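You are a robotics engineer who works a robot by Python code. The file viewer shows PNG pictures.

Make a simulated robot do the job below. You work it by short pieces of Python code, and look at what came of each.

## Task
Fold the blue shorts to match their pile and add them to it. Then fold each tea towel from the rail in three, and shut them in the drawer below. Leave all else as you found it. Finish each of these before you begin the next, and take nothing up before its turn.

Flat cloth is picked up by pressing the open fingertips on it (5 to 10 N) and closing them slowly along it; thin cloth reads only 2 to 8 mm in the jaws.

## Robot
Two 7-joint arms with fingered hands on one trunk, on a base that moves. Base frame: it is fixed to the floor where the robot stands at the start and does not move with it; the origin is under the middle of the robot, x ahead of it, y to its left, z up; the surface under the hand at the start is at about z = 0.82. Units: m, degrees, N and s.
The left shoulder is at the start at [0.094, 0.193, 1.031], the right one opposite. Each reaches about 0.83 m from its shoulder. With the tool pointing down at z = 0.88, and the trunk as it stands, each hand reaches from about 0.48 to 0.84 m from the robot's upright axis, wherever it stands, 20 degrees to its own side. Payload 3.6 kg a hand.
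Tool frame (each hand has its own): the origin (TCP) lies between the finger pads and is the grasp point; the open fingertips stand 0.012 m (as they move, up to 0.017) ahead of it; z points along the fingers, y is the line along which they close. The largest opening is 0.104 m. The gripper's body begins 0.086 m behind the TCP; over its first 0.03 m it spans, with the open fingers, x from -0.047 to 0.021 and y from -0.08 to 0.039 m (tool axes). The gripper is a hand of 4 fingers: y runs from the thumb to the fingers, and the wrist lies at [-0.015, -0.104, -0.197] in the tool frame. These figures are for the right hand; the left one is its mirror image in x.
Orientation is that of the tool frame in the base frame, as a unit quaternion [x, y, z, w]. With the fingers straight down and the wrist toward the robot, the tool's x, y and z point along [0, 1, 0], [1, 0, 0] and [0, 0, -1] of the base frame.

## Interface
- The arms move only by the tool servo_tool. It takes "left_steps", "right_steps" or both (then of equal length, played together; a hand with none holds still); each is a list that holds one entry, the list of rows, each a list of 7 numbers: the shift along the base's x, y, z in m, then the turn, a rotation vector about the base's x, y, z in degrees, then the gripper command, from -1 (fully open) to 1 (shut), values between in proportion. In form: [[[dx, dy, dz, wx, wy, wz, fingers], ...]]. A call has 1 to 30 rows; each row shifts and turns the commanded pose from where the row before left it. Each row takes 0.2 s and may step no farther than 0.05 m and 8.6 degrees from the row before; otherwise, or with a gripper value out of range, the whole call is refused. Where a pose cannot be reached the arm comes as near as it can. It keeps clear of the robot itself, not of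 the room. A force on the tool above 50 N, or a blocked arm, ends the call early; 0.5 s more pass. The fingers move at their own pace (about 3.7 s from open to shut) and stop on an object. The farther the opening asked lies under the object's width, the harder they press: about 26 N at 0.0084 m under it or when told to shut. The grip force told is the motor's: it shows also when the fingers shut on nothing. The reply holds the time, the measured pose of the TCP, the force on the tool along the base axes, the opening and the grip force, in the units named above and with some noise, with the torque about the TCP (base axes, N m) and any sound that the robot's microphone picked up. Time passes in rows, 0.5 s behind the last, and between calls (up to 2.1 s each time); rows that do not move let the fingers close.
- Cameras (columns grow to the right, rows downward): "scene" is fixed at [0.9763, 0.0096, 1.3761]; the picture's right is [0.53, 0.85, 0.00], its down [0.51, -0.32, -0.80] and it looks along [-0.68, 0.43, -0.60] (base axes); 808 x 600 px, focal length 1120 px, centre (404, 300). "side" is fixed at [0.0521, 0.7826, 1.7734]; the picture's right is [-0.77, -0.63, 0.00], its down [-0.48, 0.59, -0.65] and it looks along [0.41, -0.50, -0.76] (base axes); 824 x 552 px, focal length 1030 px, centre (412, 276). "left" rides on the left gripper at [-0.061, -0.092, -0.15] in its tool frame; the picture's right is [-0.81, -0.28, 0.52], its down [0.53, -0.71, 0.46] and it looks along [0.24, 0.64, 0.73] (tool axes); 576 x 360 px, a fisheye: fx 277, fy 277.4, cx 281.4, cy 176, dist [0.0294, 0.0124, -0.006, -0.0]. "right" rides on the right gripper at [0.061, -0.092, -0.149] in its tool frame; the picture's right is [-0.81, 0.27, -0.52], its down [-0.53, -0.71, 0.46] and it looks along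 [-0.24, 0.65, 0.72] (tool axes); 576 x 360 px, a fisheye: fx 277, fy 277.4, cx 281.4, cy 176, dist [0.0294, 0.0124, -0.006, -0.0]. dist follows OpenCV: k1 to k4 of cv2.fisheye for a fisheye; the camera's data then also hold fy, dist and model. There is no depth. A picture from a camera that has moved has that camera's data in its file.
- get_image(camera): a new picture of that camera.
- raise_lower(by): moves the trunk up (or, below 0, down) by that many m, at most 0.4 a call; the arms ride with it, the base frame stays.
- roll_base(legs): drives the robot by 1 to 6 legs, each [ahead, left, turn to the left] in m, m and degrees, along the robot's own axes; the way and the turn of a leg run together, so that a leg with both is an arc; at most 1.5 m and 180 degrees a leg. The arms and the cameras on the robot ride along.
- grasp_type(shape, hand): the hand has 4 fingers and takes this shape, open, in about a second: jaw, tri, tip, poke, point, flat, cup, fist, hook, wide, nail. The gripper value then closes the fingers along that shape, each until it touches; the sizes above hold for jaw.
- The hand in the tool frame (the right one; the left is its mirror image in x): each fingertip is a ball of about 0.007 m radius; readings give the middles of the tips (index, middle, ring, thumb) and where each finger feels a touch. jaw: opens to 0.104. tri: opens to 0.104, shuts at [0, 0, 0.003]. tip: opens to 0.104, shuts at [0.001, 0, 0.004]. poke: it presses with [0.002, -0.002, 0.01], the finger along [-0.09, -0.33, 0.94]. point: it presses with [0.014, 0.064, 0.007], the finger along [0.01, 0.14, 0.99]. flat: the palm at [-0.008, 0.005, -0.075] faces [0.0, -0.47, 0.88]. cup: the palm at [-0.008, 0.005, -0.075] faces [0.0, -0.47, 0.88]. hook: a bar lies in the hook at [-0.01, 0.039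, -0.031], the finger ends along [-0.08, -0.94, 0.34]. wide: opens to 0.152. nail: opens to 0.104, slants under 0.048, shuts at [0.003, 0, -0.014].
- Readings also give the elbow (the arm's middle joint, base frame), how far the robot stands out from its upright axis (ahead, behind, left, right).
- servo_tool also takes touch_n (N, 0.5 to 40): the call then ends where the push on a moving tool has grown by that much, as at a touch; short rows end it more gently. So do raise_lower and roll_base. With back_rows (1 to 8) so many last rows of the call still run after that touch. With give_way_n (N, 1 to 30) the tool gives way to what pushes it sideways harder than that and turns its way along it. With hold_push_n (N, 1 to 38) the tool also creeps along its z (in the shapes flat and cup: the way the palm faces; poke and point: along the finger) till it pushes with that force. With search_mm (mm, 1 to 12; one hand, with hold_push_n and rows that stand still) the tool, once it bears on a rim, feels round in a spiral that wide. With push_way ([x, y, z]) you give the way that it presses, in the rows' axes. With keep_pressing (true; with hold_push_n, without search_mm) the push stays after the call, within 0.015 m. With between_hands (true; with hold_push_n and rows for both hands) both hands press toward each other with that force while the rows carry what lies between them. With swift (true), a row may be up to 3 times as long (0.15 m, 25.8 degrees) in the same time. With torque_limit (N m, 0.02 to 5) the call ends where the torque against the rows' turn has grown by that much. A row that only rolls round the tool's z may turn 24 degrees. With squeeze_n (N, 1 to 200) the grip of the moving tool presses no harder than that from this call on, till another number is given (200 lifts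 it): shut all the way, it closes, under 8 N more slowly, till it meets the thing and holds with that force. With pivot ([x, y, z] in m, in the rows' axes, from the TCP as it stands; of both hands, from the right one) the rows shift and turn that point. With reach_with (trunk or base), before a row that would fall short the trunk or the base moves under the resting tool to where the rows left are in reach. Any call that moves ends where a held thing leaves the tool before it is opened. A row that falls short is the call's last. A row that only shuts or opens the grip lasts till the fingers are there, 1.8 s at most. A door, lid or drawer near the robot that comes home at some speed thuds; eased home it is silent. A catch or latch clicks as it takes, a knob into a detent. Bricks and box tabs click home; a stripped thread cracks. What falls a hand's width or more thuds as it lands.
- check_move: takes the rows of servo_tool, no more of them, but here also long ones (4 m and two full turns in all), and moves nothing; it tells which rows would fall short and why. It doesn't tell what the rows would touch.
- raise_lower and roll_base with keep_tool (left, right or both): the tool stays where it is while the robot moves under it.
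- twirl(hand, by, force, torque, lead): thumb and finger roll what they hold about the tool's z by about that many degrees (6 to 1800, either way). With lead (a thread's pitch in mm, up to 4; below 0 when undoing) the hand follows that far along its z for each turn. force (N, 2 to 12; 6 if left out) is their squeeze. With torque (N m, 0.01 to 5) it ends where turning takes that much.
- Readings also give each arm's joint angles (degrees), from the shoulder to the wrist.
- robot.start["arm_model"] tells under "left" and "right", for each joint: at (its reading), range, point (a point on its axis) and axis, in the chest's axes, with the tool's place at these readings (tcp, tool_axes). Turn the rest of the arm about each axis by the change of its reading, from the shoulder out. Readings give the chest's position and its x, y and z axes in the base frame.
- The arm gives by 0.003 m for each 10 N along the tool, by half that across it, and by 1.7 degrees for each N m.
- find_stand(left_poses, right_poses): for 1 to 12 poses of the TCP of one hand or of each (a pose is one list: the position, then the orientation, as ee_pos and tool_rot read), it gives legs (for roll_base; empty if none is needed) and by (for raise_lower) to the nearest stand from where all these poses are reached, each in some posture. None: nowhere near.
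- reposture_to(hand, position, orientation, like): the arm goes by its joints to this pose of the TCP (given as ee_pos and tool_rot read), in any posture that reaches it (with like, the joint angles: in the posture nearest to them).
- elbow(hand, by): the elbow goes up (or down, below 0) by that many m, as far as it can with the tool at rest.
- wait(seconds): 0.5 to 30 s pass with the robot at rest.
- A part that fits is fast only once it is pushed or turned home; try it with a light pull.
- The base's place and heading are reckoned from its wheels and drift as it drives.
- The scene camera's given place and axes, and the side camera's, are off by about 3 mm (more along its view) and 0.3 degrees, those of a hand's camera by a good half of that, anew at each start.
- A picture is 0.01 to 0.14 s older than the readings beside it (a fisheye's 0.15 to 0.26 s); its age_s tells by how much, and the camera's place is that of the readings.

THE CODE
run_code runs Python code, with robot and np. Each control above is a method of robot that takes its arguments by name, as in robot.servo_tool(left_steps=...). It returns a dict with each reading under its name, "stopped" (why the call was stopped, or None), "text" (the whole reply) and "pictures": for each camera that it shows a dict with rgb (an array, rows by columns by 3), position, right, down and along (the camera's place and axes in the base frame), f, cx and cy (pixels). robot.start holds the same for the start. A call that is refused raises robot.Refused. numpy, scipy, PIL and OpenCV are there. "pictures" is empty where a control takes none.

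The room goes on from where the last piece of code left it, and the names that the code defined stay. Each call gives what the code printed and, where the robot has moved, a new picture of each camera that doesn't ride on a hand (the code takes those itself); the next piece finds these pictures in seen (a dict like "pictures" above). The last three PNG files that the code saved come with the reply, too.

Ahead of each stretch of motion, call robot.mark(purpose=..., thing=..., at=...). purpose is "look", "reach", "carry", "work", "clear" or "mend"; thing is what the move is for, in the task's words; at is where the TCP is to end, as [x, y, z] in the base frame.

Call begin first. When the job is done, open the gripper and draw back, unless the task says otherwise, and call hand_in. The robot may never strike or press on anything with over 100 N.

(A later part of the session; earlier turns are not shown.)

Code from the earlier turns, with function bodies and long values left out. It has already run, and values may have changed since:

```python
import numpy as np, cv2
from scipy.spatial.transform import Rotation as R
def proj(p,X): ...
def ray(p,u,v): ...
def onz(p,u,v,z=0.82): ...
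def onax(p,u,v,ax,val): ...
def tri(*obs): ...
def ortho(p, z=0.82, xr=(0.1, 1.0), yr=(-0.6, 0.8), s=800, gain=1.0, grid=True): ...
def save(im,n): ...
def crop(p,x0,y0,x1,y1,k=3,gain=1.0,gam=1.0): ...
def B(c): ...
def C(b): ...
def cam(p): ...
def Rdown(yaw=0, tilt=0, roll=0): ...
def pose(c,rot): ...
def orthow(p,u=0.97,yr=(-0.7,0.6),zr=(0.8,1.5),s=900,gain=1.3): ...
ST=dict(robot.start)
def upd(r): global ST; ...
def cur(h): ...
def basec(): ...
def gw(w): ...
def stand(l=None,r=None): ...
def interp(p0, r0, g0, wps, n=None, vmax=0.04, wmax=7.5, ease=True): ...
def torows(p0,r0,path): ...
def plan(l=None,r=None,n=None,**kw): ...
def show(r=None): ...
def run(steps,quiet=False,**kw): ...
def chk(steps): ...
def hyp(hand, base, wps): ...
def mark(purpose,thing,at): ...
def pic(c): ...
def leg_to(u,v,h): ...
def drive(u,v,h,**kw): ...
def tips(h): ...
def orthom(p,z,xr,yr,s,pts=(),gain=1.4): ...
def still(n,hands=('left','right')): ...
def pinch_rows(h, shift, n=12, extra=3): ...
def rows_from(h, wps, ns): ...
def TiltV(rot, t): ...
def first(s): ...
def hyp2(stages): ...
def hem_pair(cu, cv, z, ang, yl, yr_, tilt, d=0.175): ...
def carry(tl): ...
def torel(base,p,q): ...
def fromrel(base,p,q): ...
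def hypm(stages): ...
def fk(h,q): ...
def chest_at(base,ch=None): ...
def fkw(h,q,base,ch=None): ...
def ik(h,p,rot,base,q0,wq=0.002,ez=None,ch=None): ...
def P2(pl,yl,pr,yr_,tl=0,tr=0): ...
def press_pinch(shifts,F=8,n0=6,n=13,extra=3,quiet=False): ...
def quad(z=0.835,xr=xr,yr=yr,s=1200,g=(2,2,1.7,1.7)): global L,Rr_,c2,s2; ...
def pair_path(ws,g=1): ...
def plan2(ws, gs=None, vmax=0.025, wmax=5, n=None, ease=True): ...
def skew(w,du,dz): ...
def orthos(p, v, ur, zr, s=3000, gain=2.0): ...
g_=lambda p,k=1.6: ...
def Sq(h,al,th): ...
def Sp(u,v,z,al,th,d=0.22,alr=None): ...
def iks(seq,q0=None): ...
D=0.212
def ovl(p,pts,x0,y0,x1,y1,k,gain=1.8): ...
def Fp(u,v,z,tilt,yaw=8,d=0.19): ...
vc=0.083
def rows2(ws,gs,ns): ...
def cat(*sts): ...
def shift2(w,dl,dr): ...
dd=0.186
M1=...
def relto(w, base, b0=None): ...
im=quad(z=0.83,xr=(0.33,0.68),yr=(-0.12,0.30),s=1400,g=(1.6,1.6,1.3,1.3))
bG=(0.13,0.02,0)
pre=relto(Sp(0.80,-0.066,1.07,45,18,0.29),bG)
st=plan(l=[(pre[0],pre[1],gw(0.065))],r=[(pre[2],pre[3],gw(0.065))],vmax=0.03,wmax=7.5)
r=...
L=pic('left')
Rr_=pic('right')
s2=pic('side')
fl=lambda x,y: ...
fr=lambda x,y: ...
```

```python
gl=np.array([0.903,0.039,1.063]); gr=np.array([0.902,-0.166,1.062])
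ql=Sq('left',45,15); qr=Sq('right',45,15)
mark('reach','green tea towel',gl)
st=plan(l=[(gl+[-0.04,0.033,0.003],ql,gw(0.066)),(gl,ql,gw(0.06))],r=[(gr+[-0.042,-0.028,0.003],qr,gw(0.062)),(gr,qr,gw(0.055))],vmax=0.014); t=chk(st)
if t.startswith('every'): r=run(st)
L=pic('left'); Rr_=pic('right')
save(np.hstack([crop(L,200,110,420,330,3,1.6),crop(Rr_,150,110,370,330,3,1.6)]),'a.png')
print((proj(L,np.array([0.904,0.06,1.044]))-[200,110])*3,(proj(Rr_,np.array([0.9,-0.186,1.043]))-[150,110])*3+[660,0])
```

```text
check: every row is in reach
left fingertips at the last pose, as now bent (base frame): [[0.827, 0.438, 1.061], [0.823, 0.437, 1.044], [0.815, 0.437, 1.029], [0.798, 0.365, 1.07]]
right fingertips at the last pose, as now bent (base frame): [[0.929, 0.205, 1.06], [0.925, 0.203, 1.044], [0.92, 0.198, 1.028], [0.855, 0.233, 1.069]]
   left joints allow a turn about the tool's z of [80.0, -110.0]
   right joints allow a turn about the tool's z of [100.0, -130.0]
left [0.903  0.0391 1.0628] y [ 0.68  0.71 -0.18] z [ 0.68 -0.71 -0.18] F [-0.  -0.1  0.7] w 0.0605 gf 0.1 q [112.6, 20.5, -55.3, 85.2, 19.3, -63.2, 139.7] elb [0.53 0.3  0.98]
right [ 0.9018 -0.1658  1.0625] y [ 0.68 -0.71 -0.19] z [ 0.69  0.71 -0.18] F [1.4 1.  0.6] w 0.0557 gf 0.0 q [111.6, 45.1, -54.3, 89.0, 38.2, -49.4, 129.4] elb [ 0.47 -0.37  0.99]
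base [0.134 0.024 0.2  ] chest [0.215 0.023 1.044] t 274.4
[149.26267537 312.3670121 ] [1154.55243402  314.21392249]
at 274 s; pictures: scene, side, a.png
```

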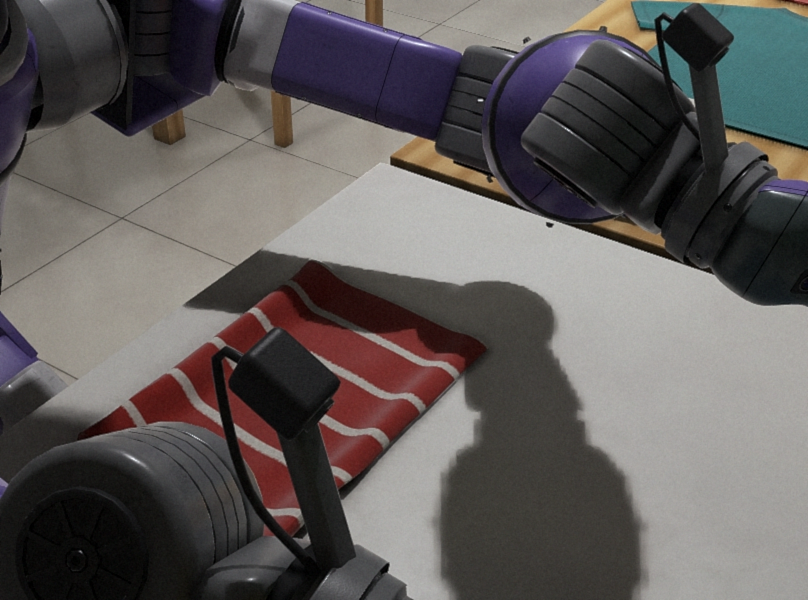

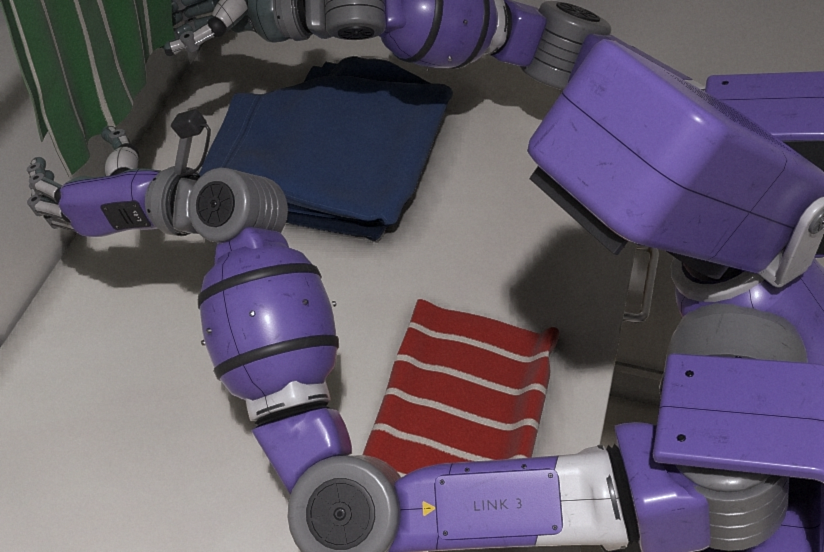

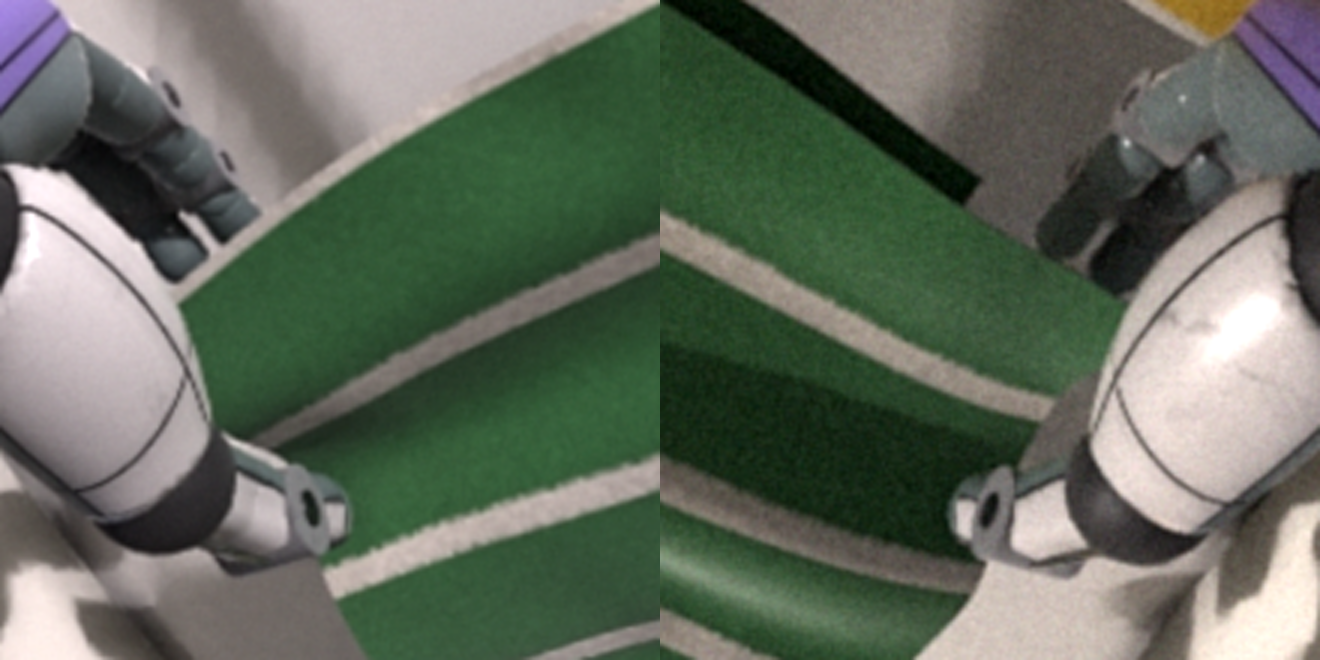

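```python
st={'left_steps':rows_from('left',[(gl,ql,1),(gl,ql,1)],[11,2]),'right_steps':rows_from('right',[(gr,qr,1),(gr,qr,1)],[11,2])}
r=run(st,quiet=True); print(ST['left_gripper_width'],ST['right_gripper_width'])
mark('carry','green tea towel',(0.54,0.12,1.39))
up=[Sp(0.845,-0.063,1.11,50,13,0.209),Sp(0.785,-0.06,1.24,55,10,D),Sp(0.725,-0.052,1.39,58,8,D)]
st=plan2(up,vmax=0.03); t=chk(st)
if t.startswith('every'): r=run(st)
L=pic('left'); Rr_=pic('right')
save(np.hstack([g_(L),g_(Rr_)]),'a.png')
```

```text
0.0017 0.0019
check: every row is in reach
left fingertips at the last pose, as now bent (base frame): [[0.649, 0.349, 1.401], [0.644, 0.347, 1.38], [0.64, 0.345, 1.363], [0.641, 0.347, 1.393]]
right fingertips at the last pose, as now bent (base frame): [[0.735, 0.154, 1.393], [0.73, 0.151, 1.378], [0.726, 0.149, 1.363], [0.725, 0.151, 1.39]]
   left joints allow a turn about the tool's z of [170.0, -70.0]
   right joints allow a turn about the tool's z of [60.0, -60.0]
left [0.7245 0.0541 1.3908] y [ 0.84  0.53 -0.12] z [ 0.52 -0.85 -0.07] F [ 0.5 -0.1  0. ] w 0.0005 gf 26.3 q [146.7, 21.9, -39.6, 85.6, 51.7, -83.3, 124.0] elb [0.5  0.32 1.16]
right [ 0.7245 -0.1572  1.3897] y [ 0.84 -0.53 -0.11] z [ 0.52  0.85 -0.07] F [1.9 1.6 0.6] w 0.0017 gf 25.5 q [148.7, 43.9, -43.7, 84.0, 71.2, -75.1, 111.5] elb [ 0.45 -0.37  1.14]
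base [0.134 0.024 0.2  ] chest [0.215 0.023 1.044] t 284.3
at 285 s; pictures: scene, side, a.png
```

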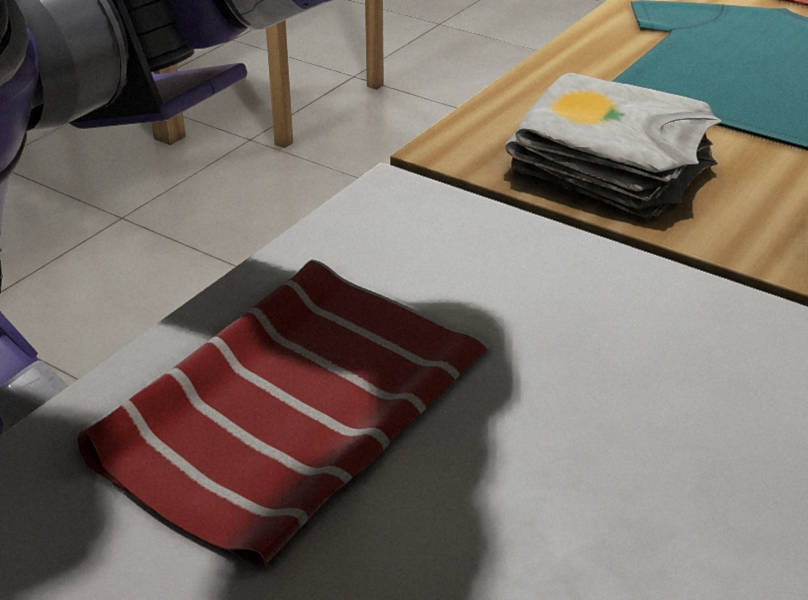

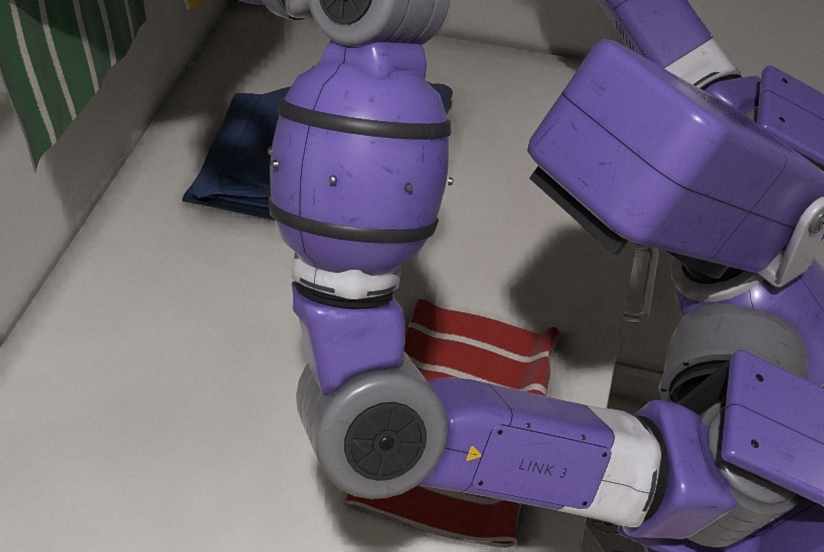

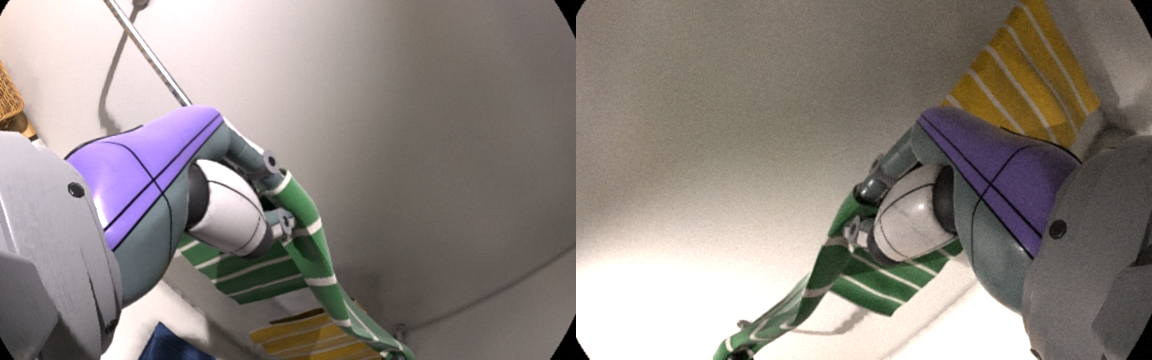

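```python
r=drive(-0.05,0.085,0)
mark('carry','green tea towel',(0.345,0.19,1.315))
st=plan2([Sp(0.44,0.052,1.36,62,12,D),Sp(0.345,0.085,1.315,66,15,D)],vmax=0.016); t=chk(st)
if t.startswith('every'): r=run(st)
c2=pic('scene'); s2=pic('side')
```

```text
left [0.5429 0.1121 1.3908] y [ 0.84  0.52 -0.11] z [ 0.52 -0.85 -0.07] F [ 0.5 -0.2  0. ] w 0.0005 gf 25.8 q [146.6, 21.9, -39.7, 85.7, 51.6, -83.3, 124.1] elb [0.32 0.38 1.16]
right [ 0.5411 -0.0998  1.3899] y [ 0.84 -0.53 -0.11] z [ 0.53  0.85 -0.07] F [1.9 1.3 1. ] w 0.0017 gf 26.0 q [148.7, 44.0, -43.6, 84.2, 71.2, -75.2, 111.7] elb [ 0.26 -0.31  1.14]
base [-0.042  0.086  0.   ] chest [0.033 0.084 1.044] t 287.2
check: every row is in reach
left fingertips at the last pose, as now bent (base frame): [[0.25, 0.32, 1.324], [0.24, 0.316, 1.303], [0.234, 0.314, 1.288], [0.24, 0.319, 1.316]]
right fingertips at the last pose, as now bent (base frame): [[0.335, 0.126, 1.317], [0.327, 0.122, 1.303], [0.321, 0.118, 1.288], [0.325, 0.121, 1.315]]
   left joints allow a turn about the tool's z of [90.0, -40.0]
   right joints allow a turn about the tool's z of [50.0, -90.0]
left [0.3455 0.191  1.3146] y [ 0.88  0.41 -0.24] z [ 0.4  -0.91 -0.1 ] F [ 0.5 -0.2 -0.3] w 0.0005 gf 26.4 q [143.9, 47.3, -24.7, 122.7, 84.8, -97.7, 143.9] elb [0.25 0.5  1.13]
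right [ 0.3458 -0.0216  1.3149] y [ 0.88 -0.41 -0.24] z [ 0.39  0.91 -0.11] F [1.8 1.4 0.9] w 0.0014 gf 26.1 q [149.9, 53.5, -34.2, 122.3, 88.8, -89.7, 144.2] elb [ 0.22 -0.35  1.13]
base [-0.042  0.086  0.   ] chest [0.033 0.084 1.044] t 292.5
at 293 s; pictures: scene, side
```

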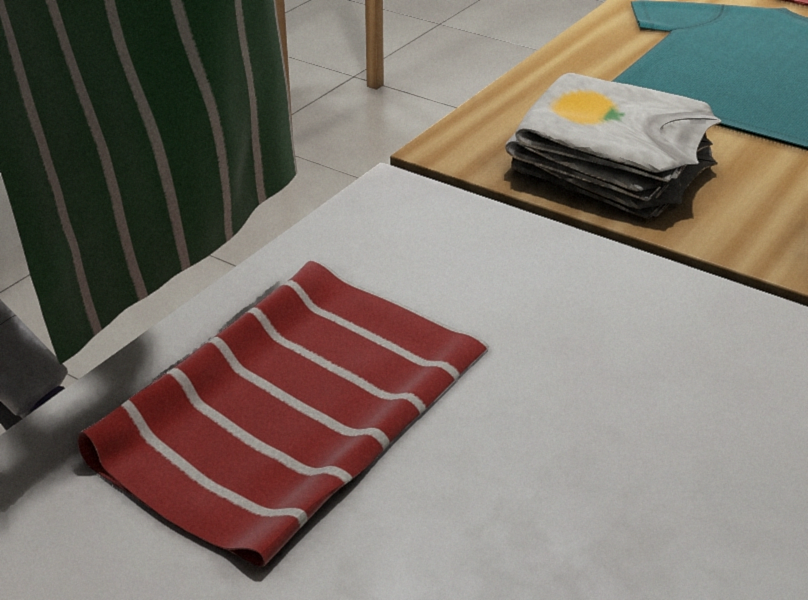

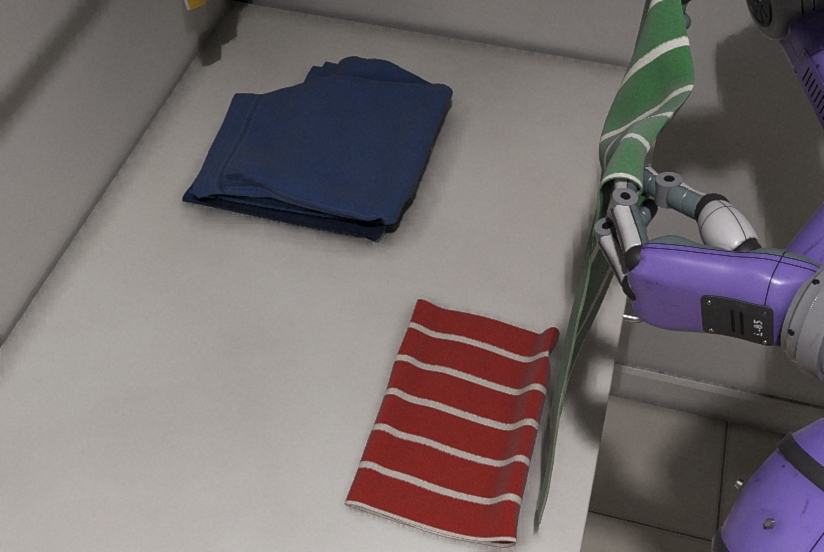

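```python
c2=pic('scene'); s2=pic('side'); L=pic('left'); Rr_=pic('right')
print(tri((c2,297,174),(s2,536,533)))
print([onax(c2,61,362,0,u_).round(3) for u_ in (0.35,0.36,0.37,0.38)])
print('red',tri((c2,488,347),(s2,346,503)),tri((c2,312,260),(s2,516,541)),tri((c2,262,566),(s2,419,299)),tri((c2,80,437),(s2,558,329)))
save(np.hstack([crop(L,180,100,480,360,2.4,1.8),crop(Rr_,100,100,400,360,2.4,1.8)]),'a.png')
save(np.hstack([crop(c2,0,100,400,500,2,2),crop(s2,480,152,680,552,2,2)]),'b.png')
```

```text
(array([0.3698, 0.2381, 0.9022]), [[3.8, 1.0], [3.4, -1.3]])
[array([ 0.35 , -0.016,  0.865]), array([ 0.36 , -0.022,  0.874]), array([ 0.37 , -0.029,  0.884]), array([ 0.38 , -0.036,  0.893])]
red (array([0.5676, 0.2168, 0.8211]), [[-0.3, 0.1], [-0.1, -0.0]]) (array([0.391 , 0.2193, 0.8351]), [[-0.9, -0.1], [-0.7, 0.2]]) (array([ 0.5651, -0.0572,  0.8296]), [[-1.9, -0.3], [-0.9, 0.3]]) (array([ 0.3971, -0.0472,  0.8419]), [[-0.6, -0.1], [-0.3, 0.1]])
at 294 s; pictures: a.png, b.png
```

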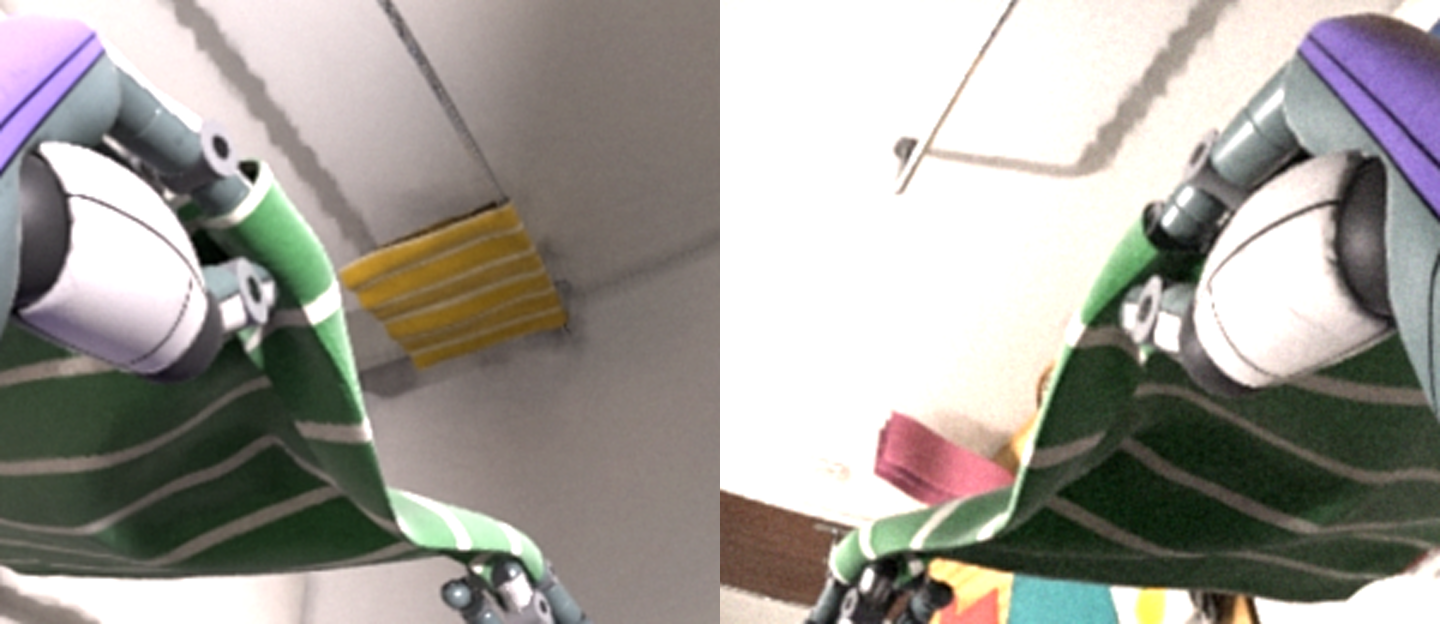

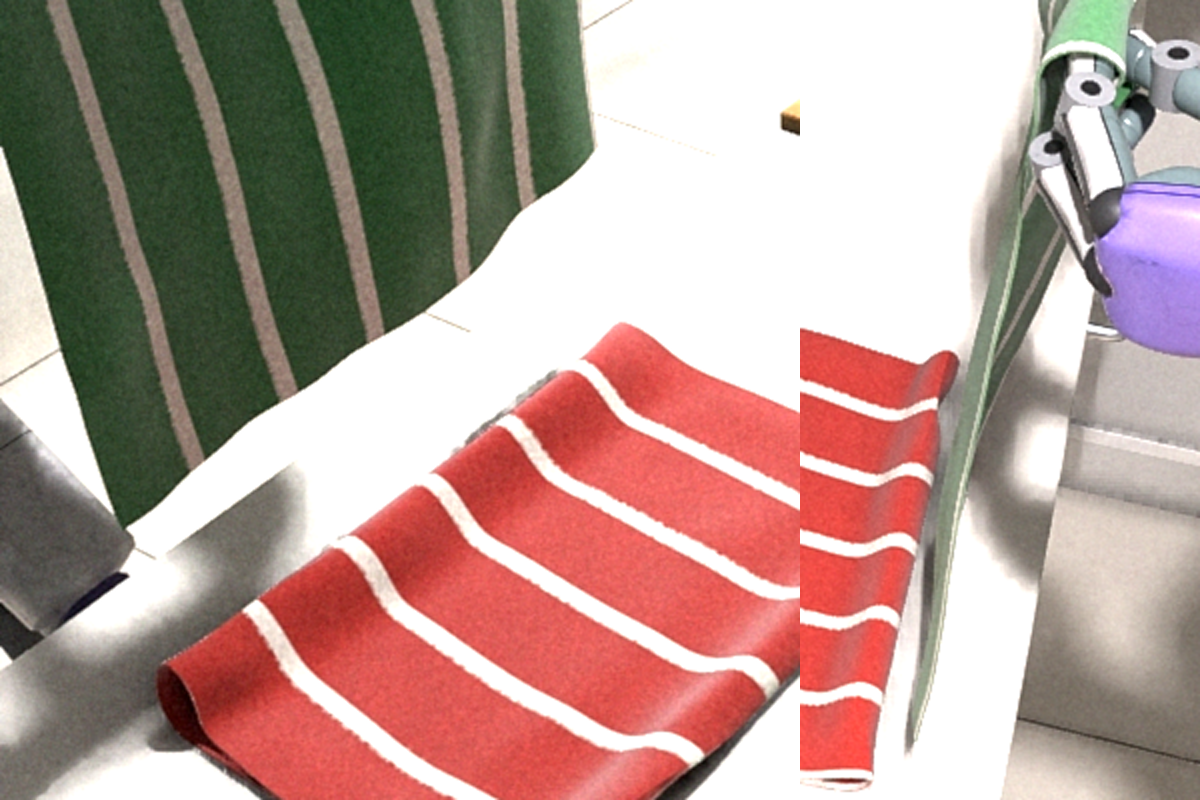

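```python
Dg=0.217
mark('carry','green tea towel',(0.35,0.194,1.285))
w=shift2(Sp(0.35,0.085,1.29,66,15,Dg),(0,0,-0.005),(0,0,0.005))
st=plan2([w],vmax=0.007); r=run(st)
c2=pic('scene'); s2=pic('side'); L=pic('left'); Rr_=pic('right')
save(np.hstack([crop(c2,0,100,400,500,2,1.7),crop(s2,480,152,680,552,2,1.7)]),'b.png')
```

```text
left joints allow a turn about the tool's z of [90.0, -40.0]
   right joints allow a turn about the tool's z of [50.0, -360.0]
left [0.3498 0.194  1.2848] y [ 0.88  0.4  -0.24] z [ 0.39 -0.91 -0.11] F [ 0.1 -0.2  0. ] w 0.0005 gf 26.5 q [137.6, 50.6, -22.3, 127.9, 85.1, -94.9, 143.9] elb [0.25 0.51 1.1 ]
right [ 0.35   -0.023   1.2951] y [ 0.88 -0.41 -0.23] z [ 0.39  0.91 -0.1 ] F [1.6 1.4 0.8] w 0.0014 gf 25.8 q [145.9, 56.1, -33.2, 126.4, 87.9, -87.1, 144.8] elb [ 0.22 -0.36  1.12]
base [-0.042  0.086  0.   ] chest [0.033 0.084 1.044] t 296.1
at 296 s; pictures: scene, side, b.png
```

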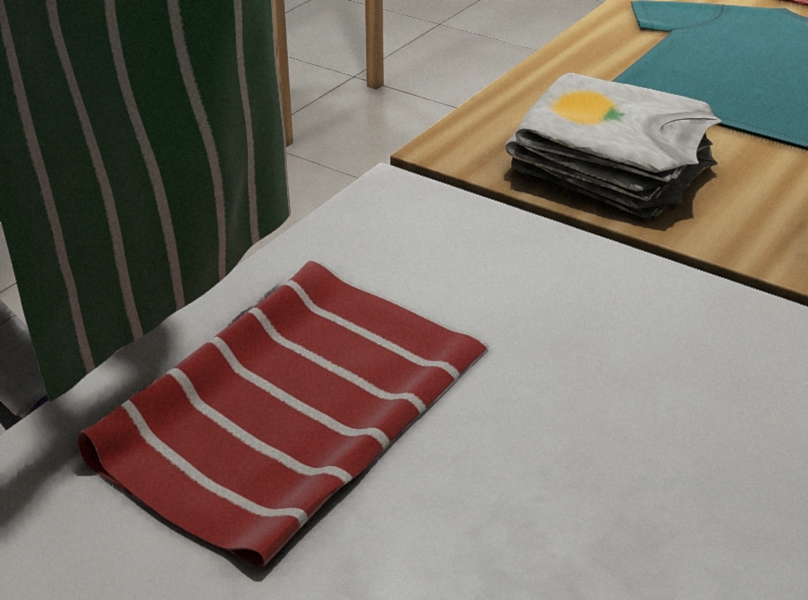

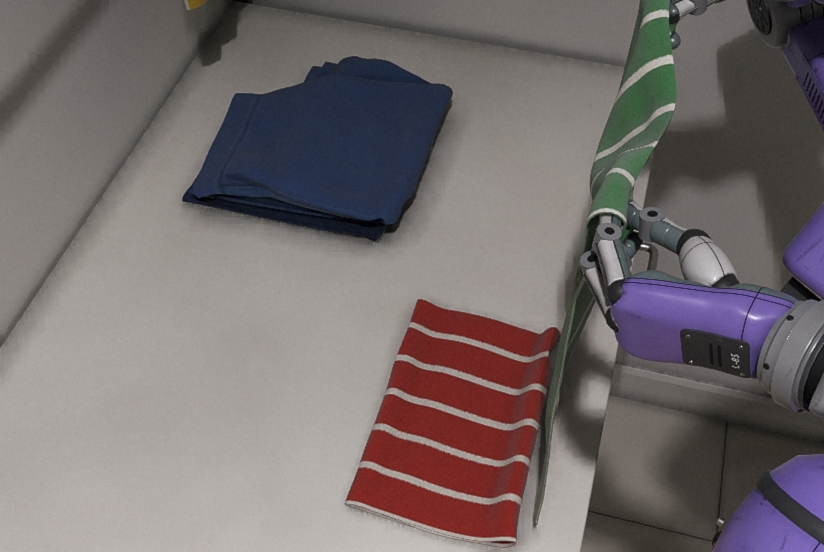

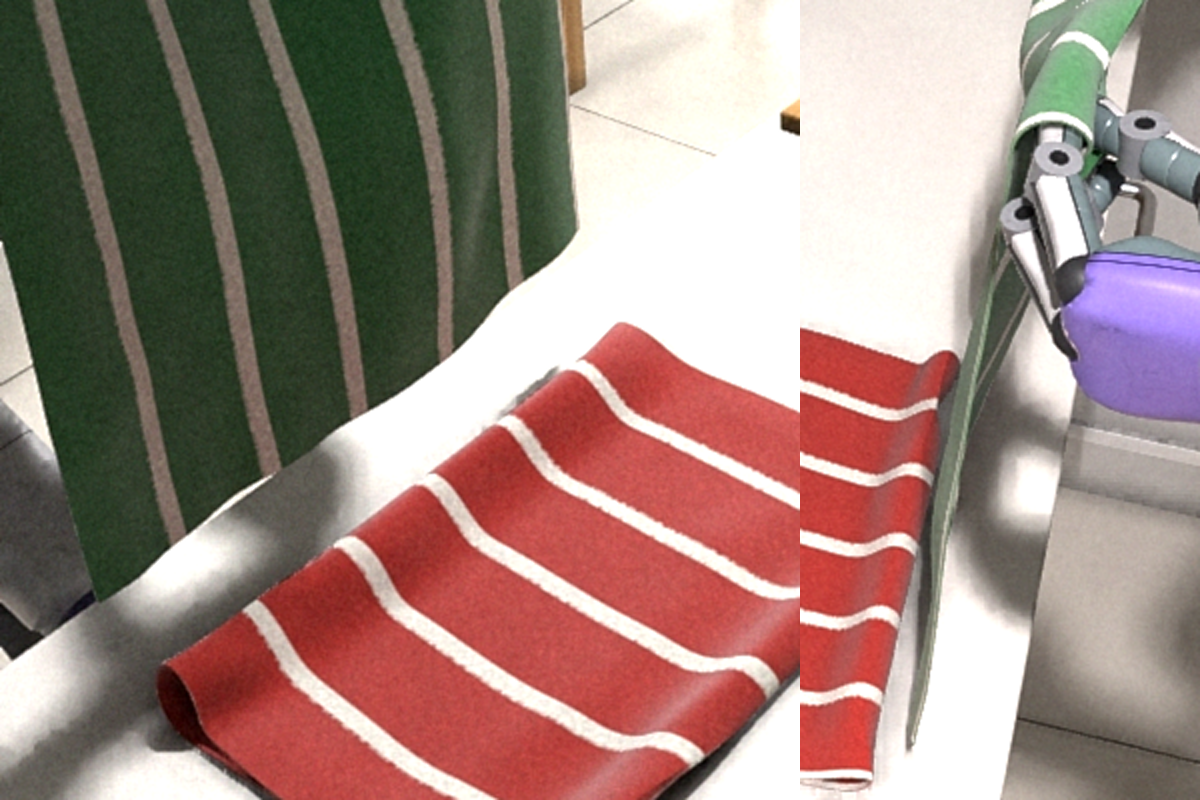

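```python
print(tri((c2,289,214),(s2,535,526)))
print([onax(c2,48,401,0,u_).round(3) for u_ in (0.36,0.37,0.38)])
for px in ((89,370),(136,338),(179,307),(222,278),(258,243)):
    print([onz(c2,*px,z_).round(3) for z_ in (0.86,0.868)])
print(tri((c2,558*0+80,437),(s2,558,329)), onax(c2,90,427,1,-0.045), onax(c2,218,337,1,0.085), onax(c2,312,260,1,0.22))
```

```text
(array([0.3735, 0.218 , 0.875 ]), [[2.1, 0.6], [1.9, -0.7]])
[array([ 0.36 , -0.04 ,  0.851]), array([ 0.37 , -0.046,  0.861]), array([ 0.38 , -0.053,  0.871])]
[array([ 0.368, -0.007,  0.86 ]), array([ 0.376, -0.013,  0.868])]
[array([0.369, 0.038, 0.86 ]), array([0.378, 0.032, 0.868])]
[array([0.369, 0.084, 0.86 ]), array([0.378, 0.077, 0.868])]
[array([0.371, 0.132, 0.86 ]), array([0.379, 0.124, 0.868])]
[array([0.363, 0.186, 0.86 ]), array([0.371, 0.177, 0.868])]
(array([ 0.3971, -0.0472,  0.8419]), [[-0.6, -0.1], [-0.3, 0.1]]) [ 0.40822978 -0.045       0.85526507] [0.40658729 0.085      0.8465898 ] [0.3914249  0.22       0.83461439]
at 296 s; pictures: none, as the robot has not moved
```

```python
save(crop(c2,65,410,295,580,6,2.6),'a.png'); save(crop(s2,335,480,535,552,7,1.8),'b.png')
save(np.hstack([crop(M1[0],310,390,460,540,5,1.5),crop(M1[1],150,330,350,600,750/270,2.2)[:750]]),'c.png')
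```

```text
at 296 s; pictures: a.png, b.png, c.png
```

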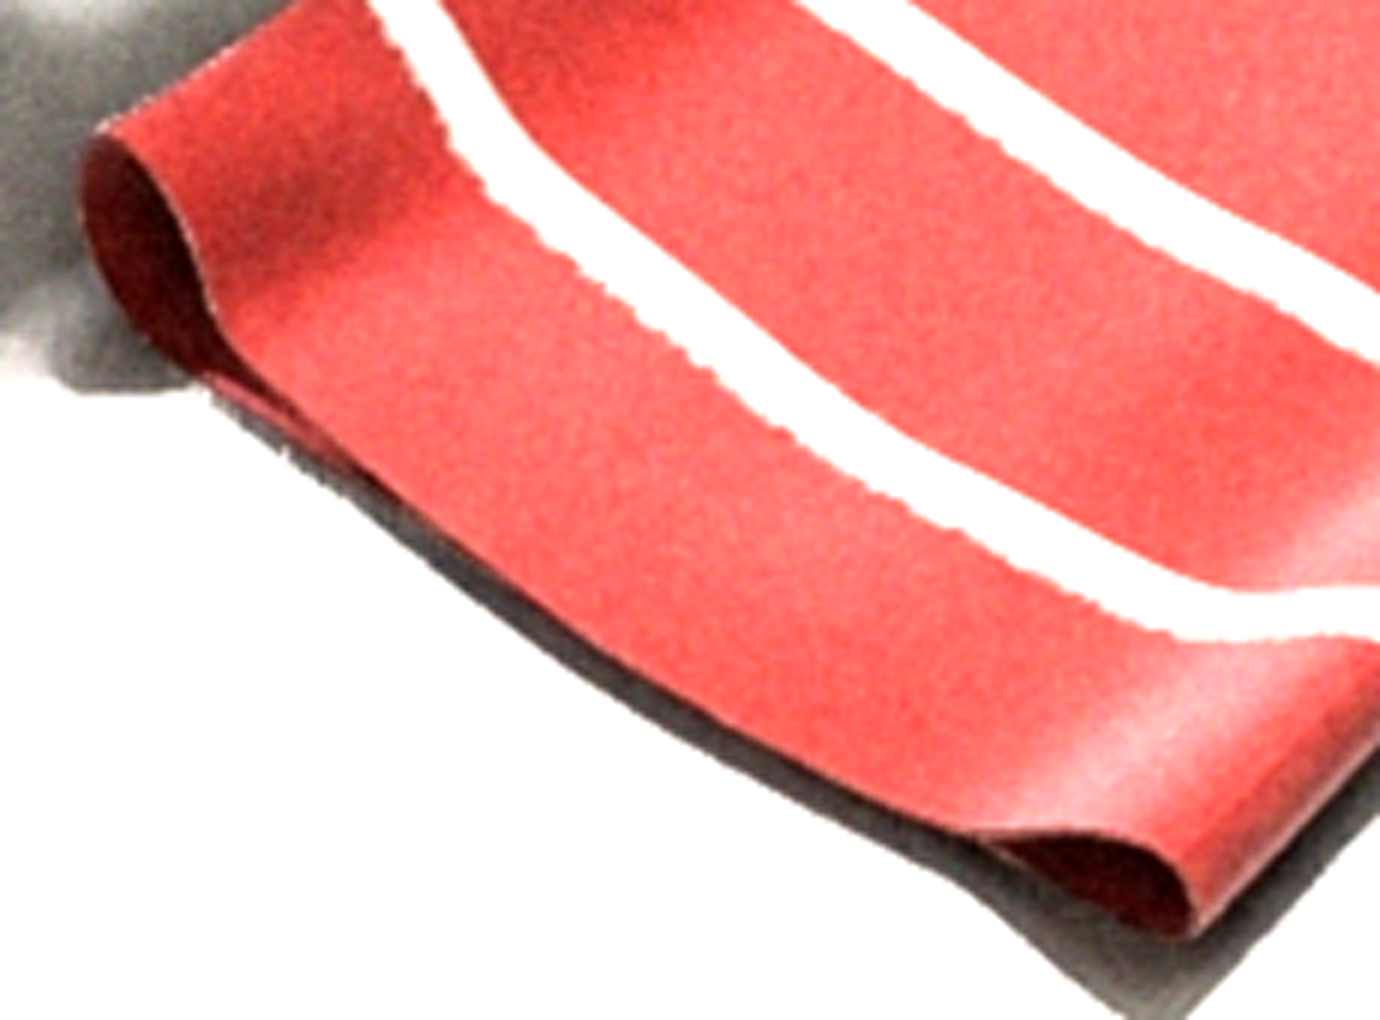

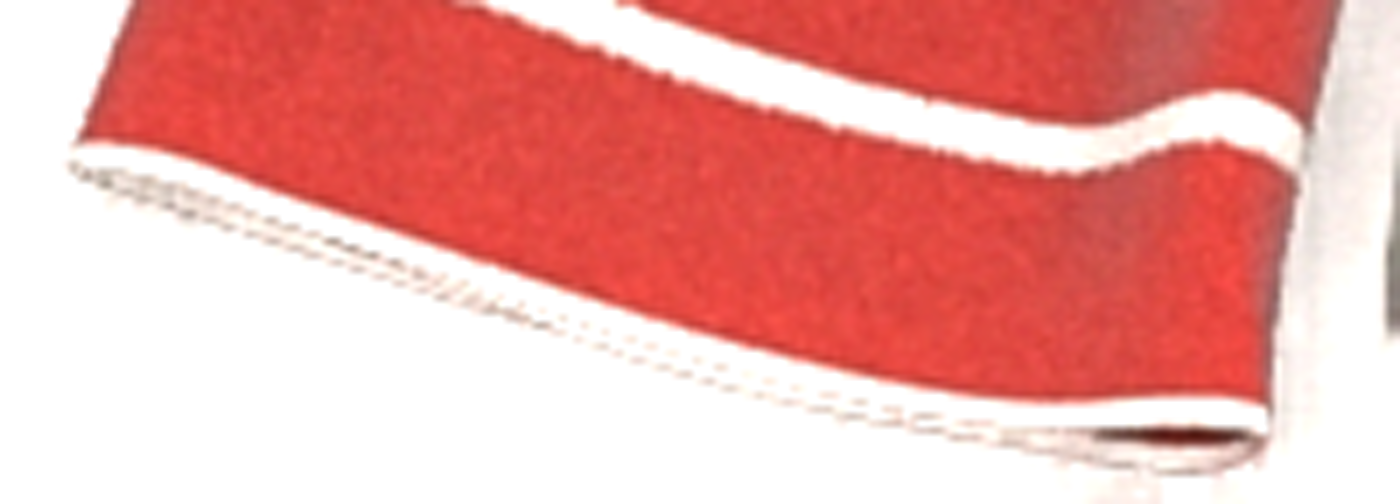

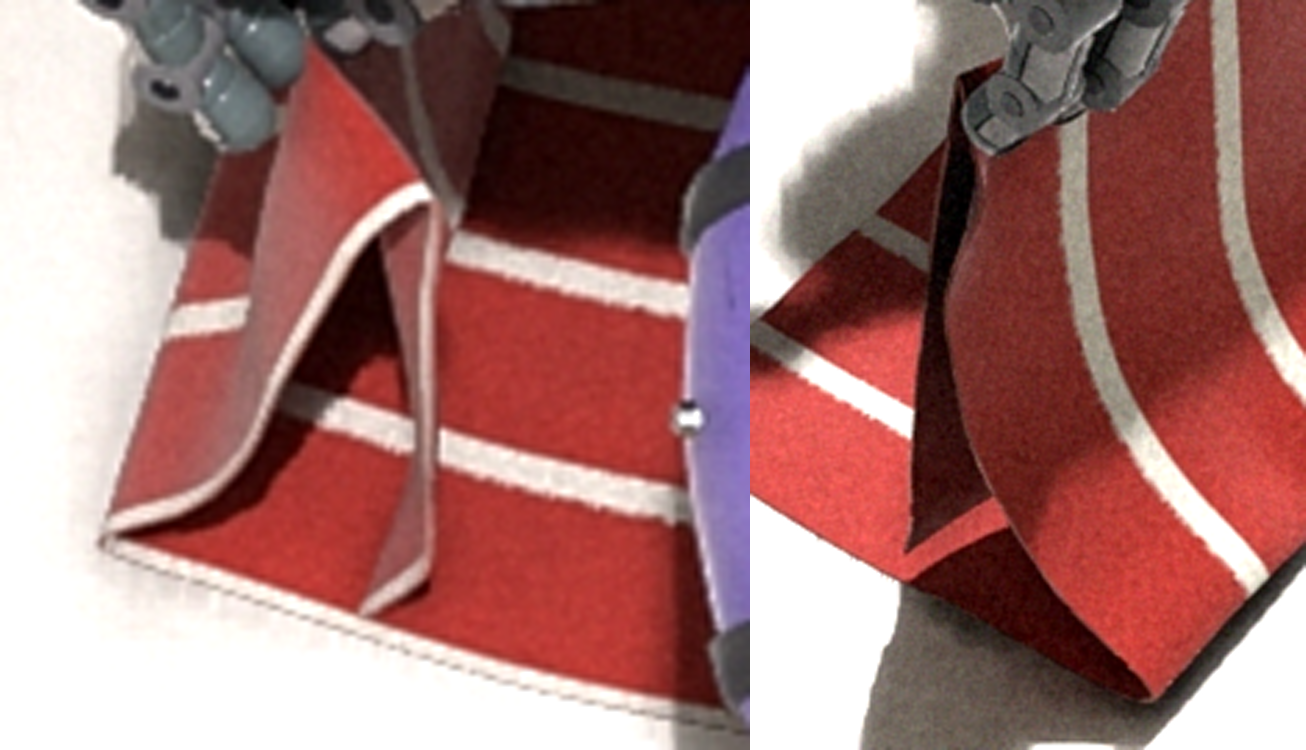

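```python
def Sg(u,z,al,th,du,dz,v=0.085,d=None): return shift2(Sp(u,v,z,al,th,d or Dg),(-du,0,-dz),(du,0,dz))
ws=[Sg(0.373,1.272,65,16,0,0.005),Sg(0.425,1.232,64,18,0.001,0.005),Sg(0.58,1.10,60,25,0.002,0.0045),Sg(0.75,0.955,53,28,0.003,0.004)]
st=plan2(ws,vmax=0.026); t=chk(st)
if t.startswith('every'):
    mark('work','green tea towel',ws[-1][0]); r=run(st)
im=quad(z=0.84,xr=(0.3,0.85),yr=(-0.12,0.32),s=1400,g=(1.7,1.7,1.3,1.3)); save(im[:im.shape[0]//2],'q.png')
```

```text
check: every row is in reach
left fingertips at the last pose, as now bent (base frame): [[0.616, 0.488, 0.957], [0.603, 0.481, 0.939], [0.595, 0.477, 0.926], [0.606, 0.486, 0.952]]
right fingertips at the last pose, as now bent (base frame): [[0.709, 0.287, 0.959], [0.698, 0.283, 0.947], [0.689, 0.278, 0.934], [0.698, 0.284, 0.959]]
   left joints allow a turn about the tool's z of [100.0, -60.0]
   right joints allow a turn about the tool's z of [60.0, -100.0]
left [0.7471 0.1939 0.9513] y [ 0.71  0.6  -0.37] z [ 0.53 -0.8  -0.28] F [-0.3 -0.1  0.1] w 0.0005 gf 26.2 q [102.6, 29.3, -46.8, 74.9, 44.1, -50.4, 114.9] elb [0.32 0.41 0.94]
right [ 0.7533 -0.0242  0.9592] y [ 0.7  -0.6  -0.38] z [ 0.53  0.8  -0.28] F [1.5 1.1 0.5] w 0.0012 gf 26.1 q [110.3, 32.0, -59.5, 72.5, 49.6, -45.5, 120.4] elb [ 0.32 -0.25  0.97]
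base [-0.042  0.086  0.   ] chest [0.033 0.084 1.044] t 302.1
at 302 s; pictures: scene, side, q.png
```

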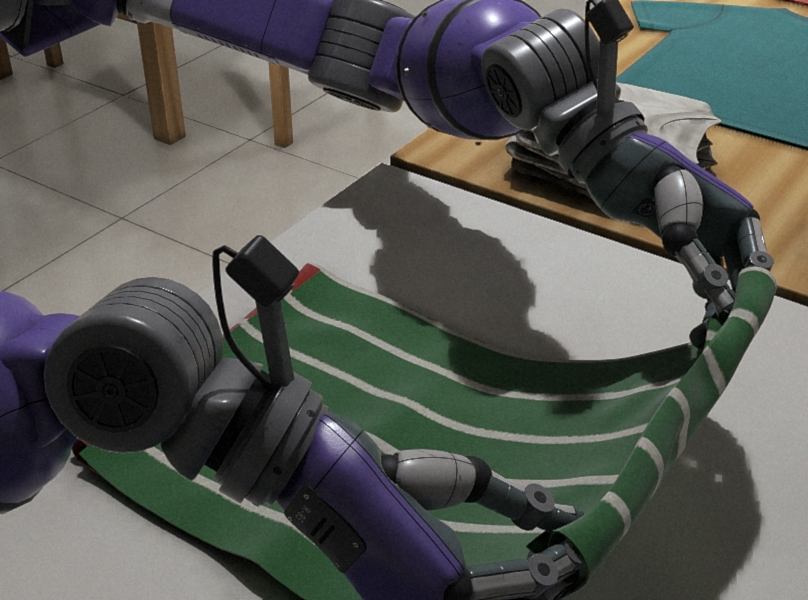

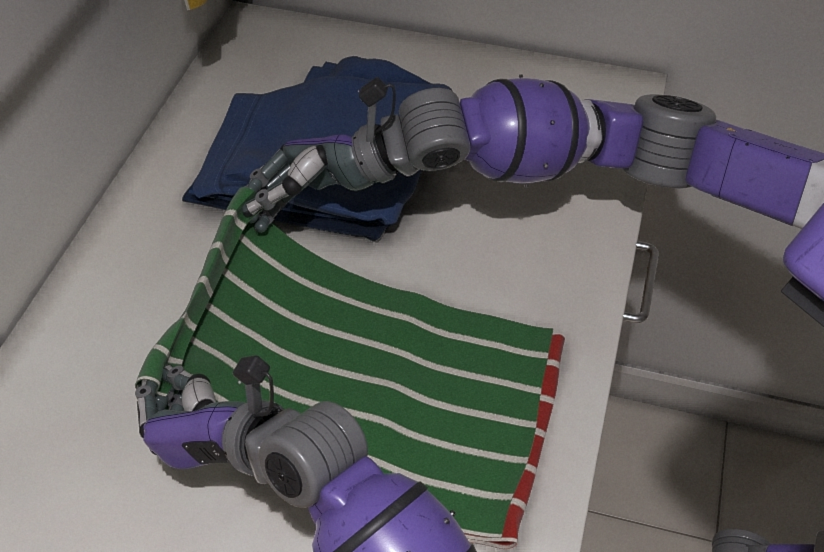

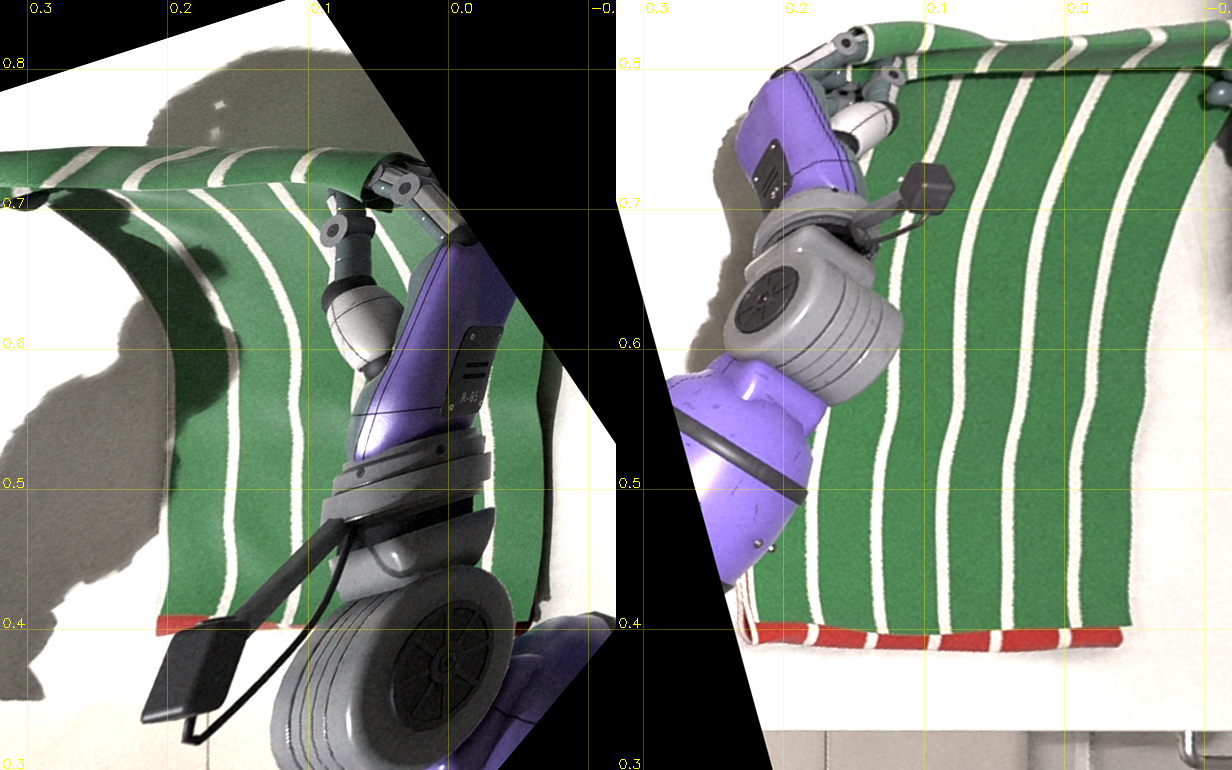

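```python
ws=[Sg(0.742,0.922,52,38,0.002,0.004,0.083),Sg(0.685,0.912,48,55,-0.001,0.003,0.081),Sg(0.625,0.890,44,72,-0.003,0.001,0.08),Sg(0.579,0.866,40,82,-0.004,0,0.08)]
st=plan2(ws,vmax=0.016); t=chk(st)
if t.startswith('every'):
    mark('work','green tea towel',ws[-1][0]); r=run(st)
im=quad(z=0.832,xr=(0.35,0.80),yr=(-0.12,0.32),s=1400,g=(1.7,1.7,1.3,1.3)); save(im,'q.png')
```

```text
check: every row is in reach
left fingertips at the last pose, as now bent (base frame): [[0.467, 0.418, 0.859], [0.446, 0.406, 0.861], [0.432, 0.4, 0.86], [0.456, 0.414, 0.865]]
right fingertips at the last pose, as now bent (base frame): [[0.544, 0.207, 0.858], [0.528, 0.201, 0.859], [0.514, 0.195, 0.86], [0.537, 0.208, 0.866]]
   left joints allow a turn about the tool's z of [110.0, -70.0]
   right joints allow a turn about the tool's z of [70.0, -100.0]
left [0.5829 0.1874 0.8659] y [ 0.09  0.76 -0.64] z [ 0.11 -0.64 -0.76] F [-0.2 -1.1 -0.2] w 0.0005 gf 26.1 q [111.8, 29.2, -57.5, 81.7, 69.0, -104.7, 134.1] elb [0.33 0.41 0.98]
right [ 0.5747 -0.0285  0.865 ] y [ 0.09 -0.77 -0.64] z [ 0.1   0.64 -0.76] F [1.6 1.8 0.4] w 0.001 gf 26.2 q [116.2, 33.4, -65.6, 84.2, 75.5, -100.2, 136.0] elb [ 0.32 -0.26  1.  ]
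base [-0.042  0.086  0.   ] chest [0.033 0.084 1.045] t 306.4
at 306 s; pictures: scene, side, q.png
```

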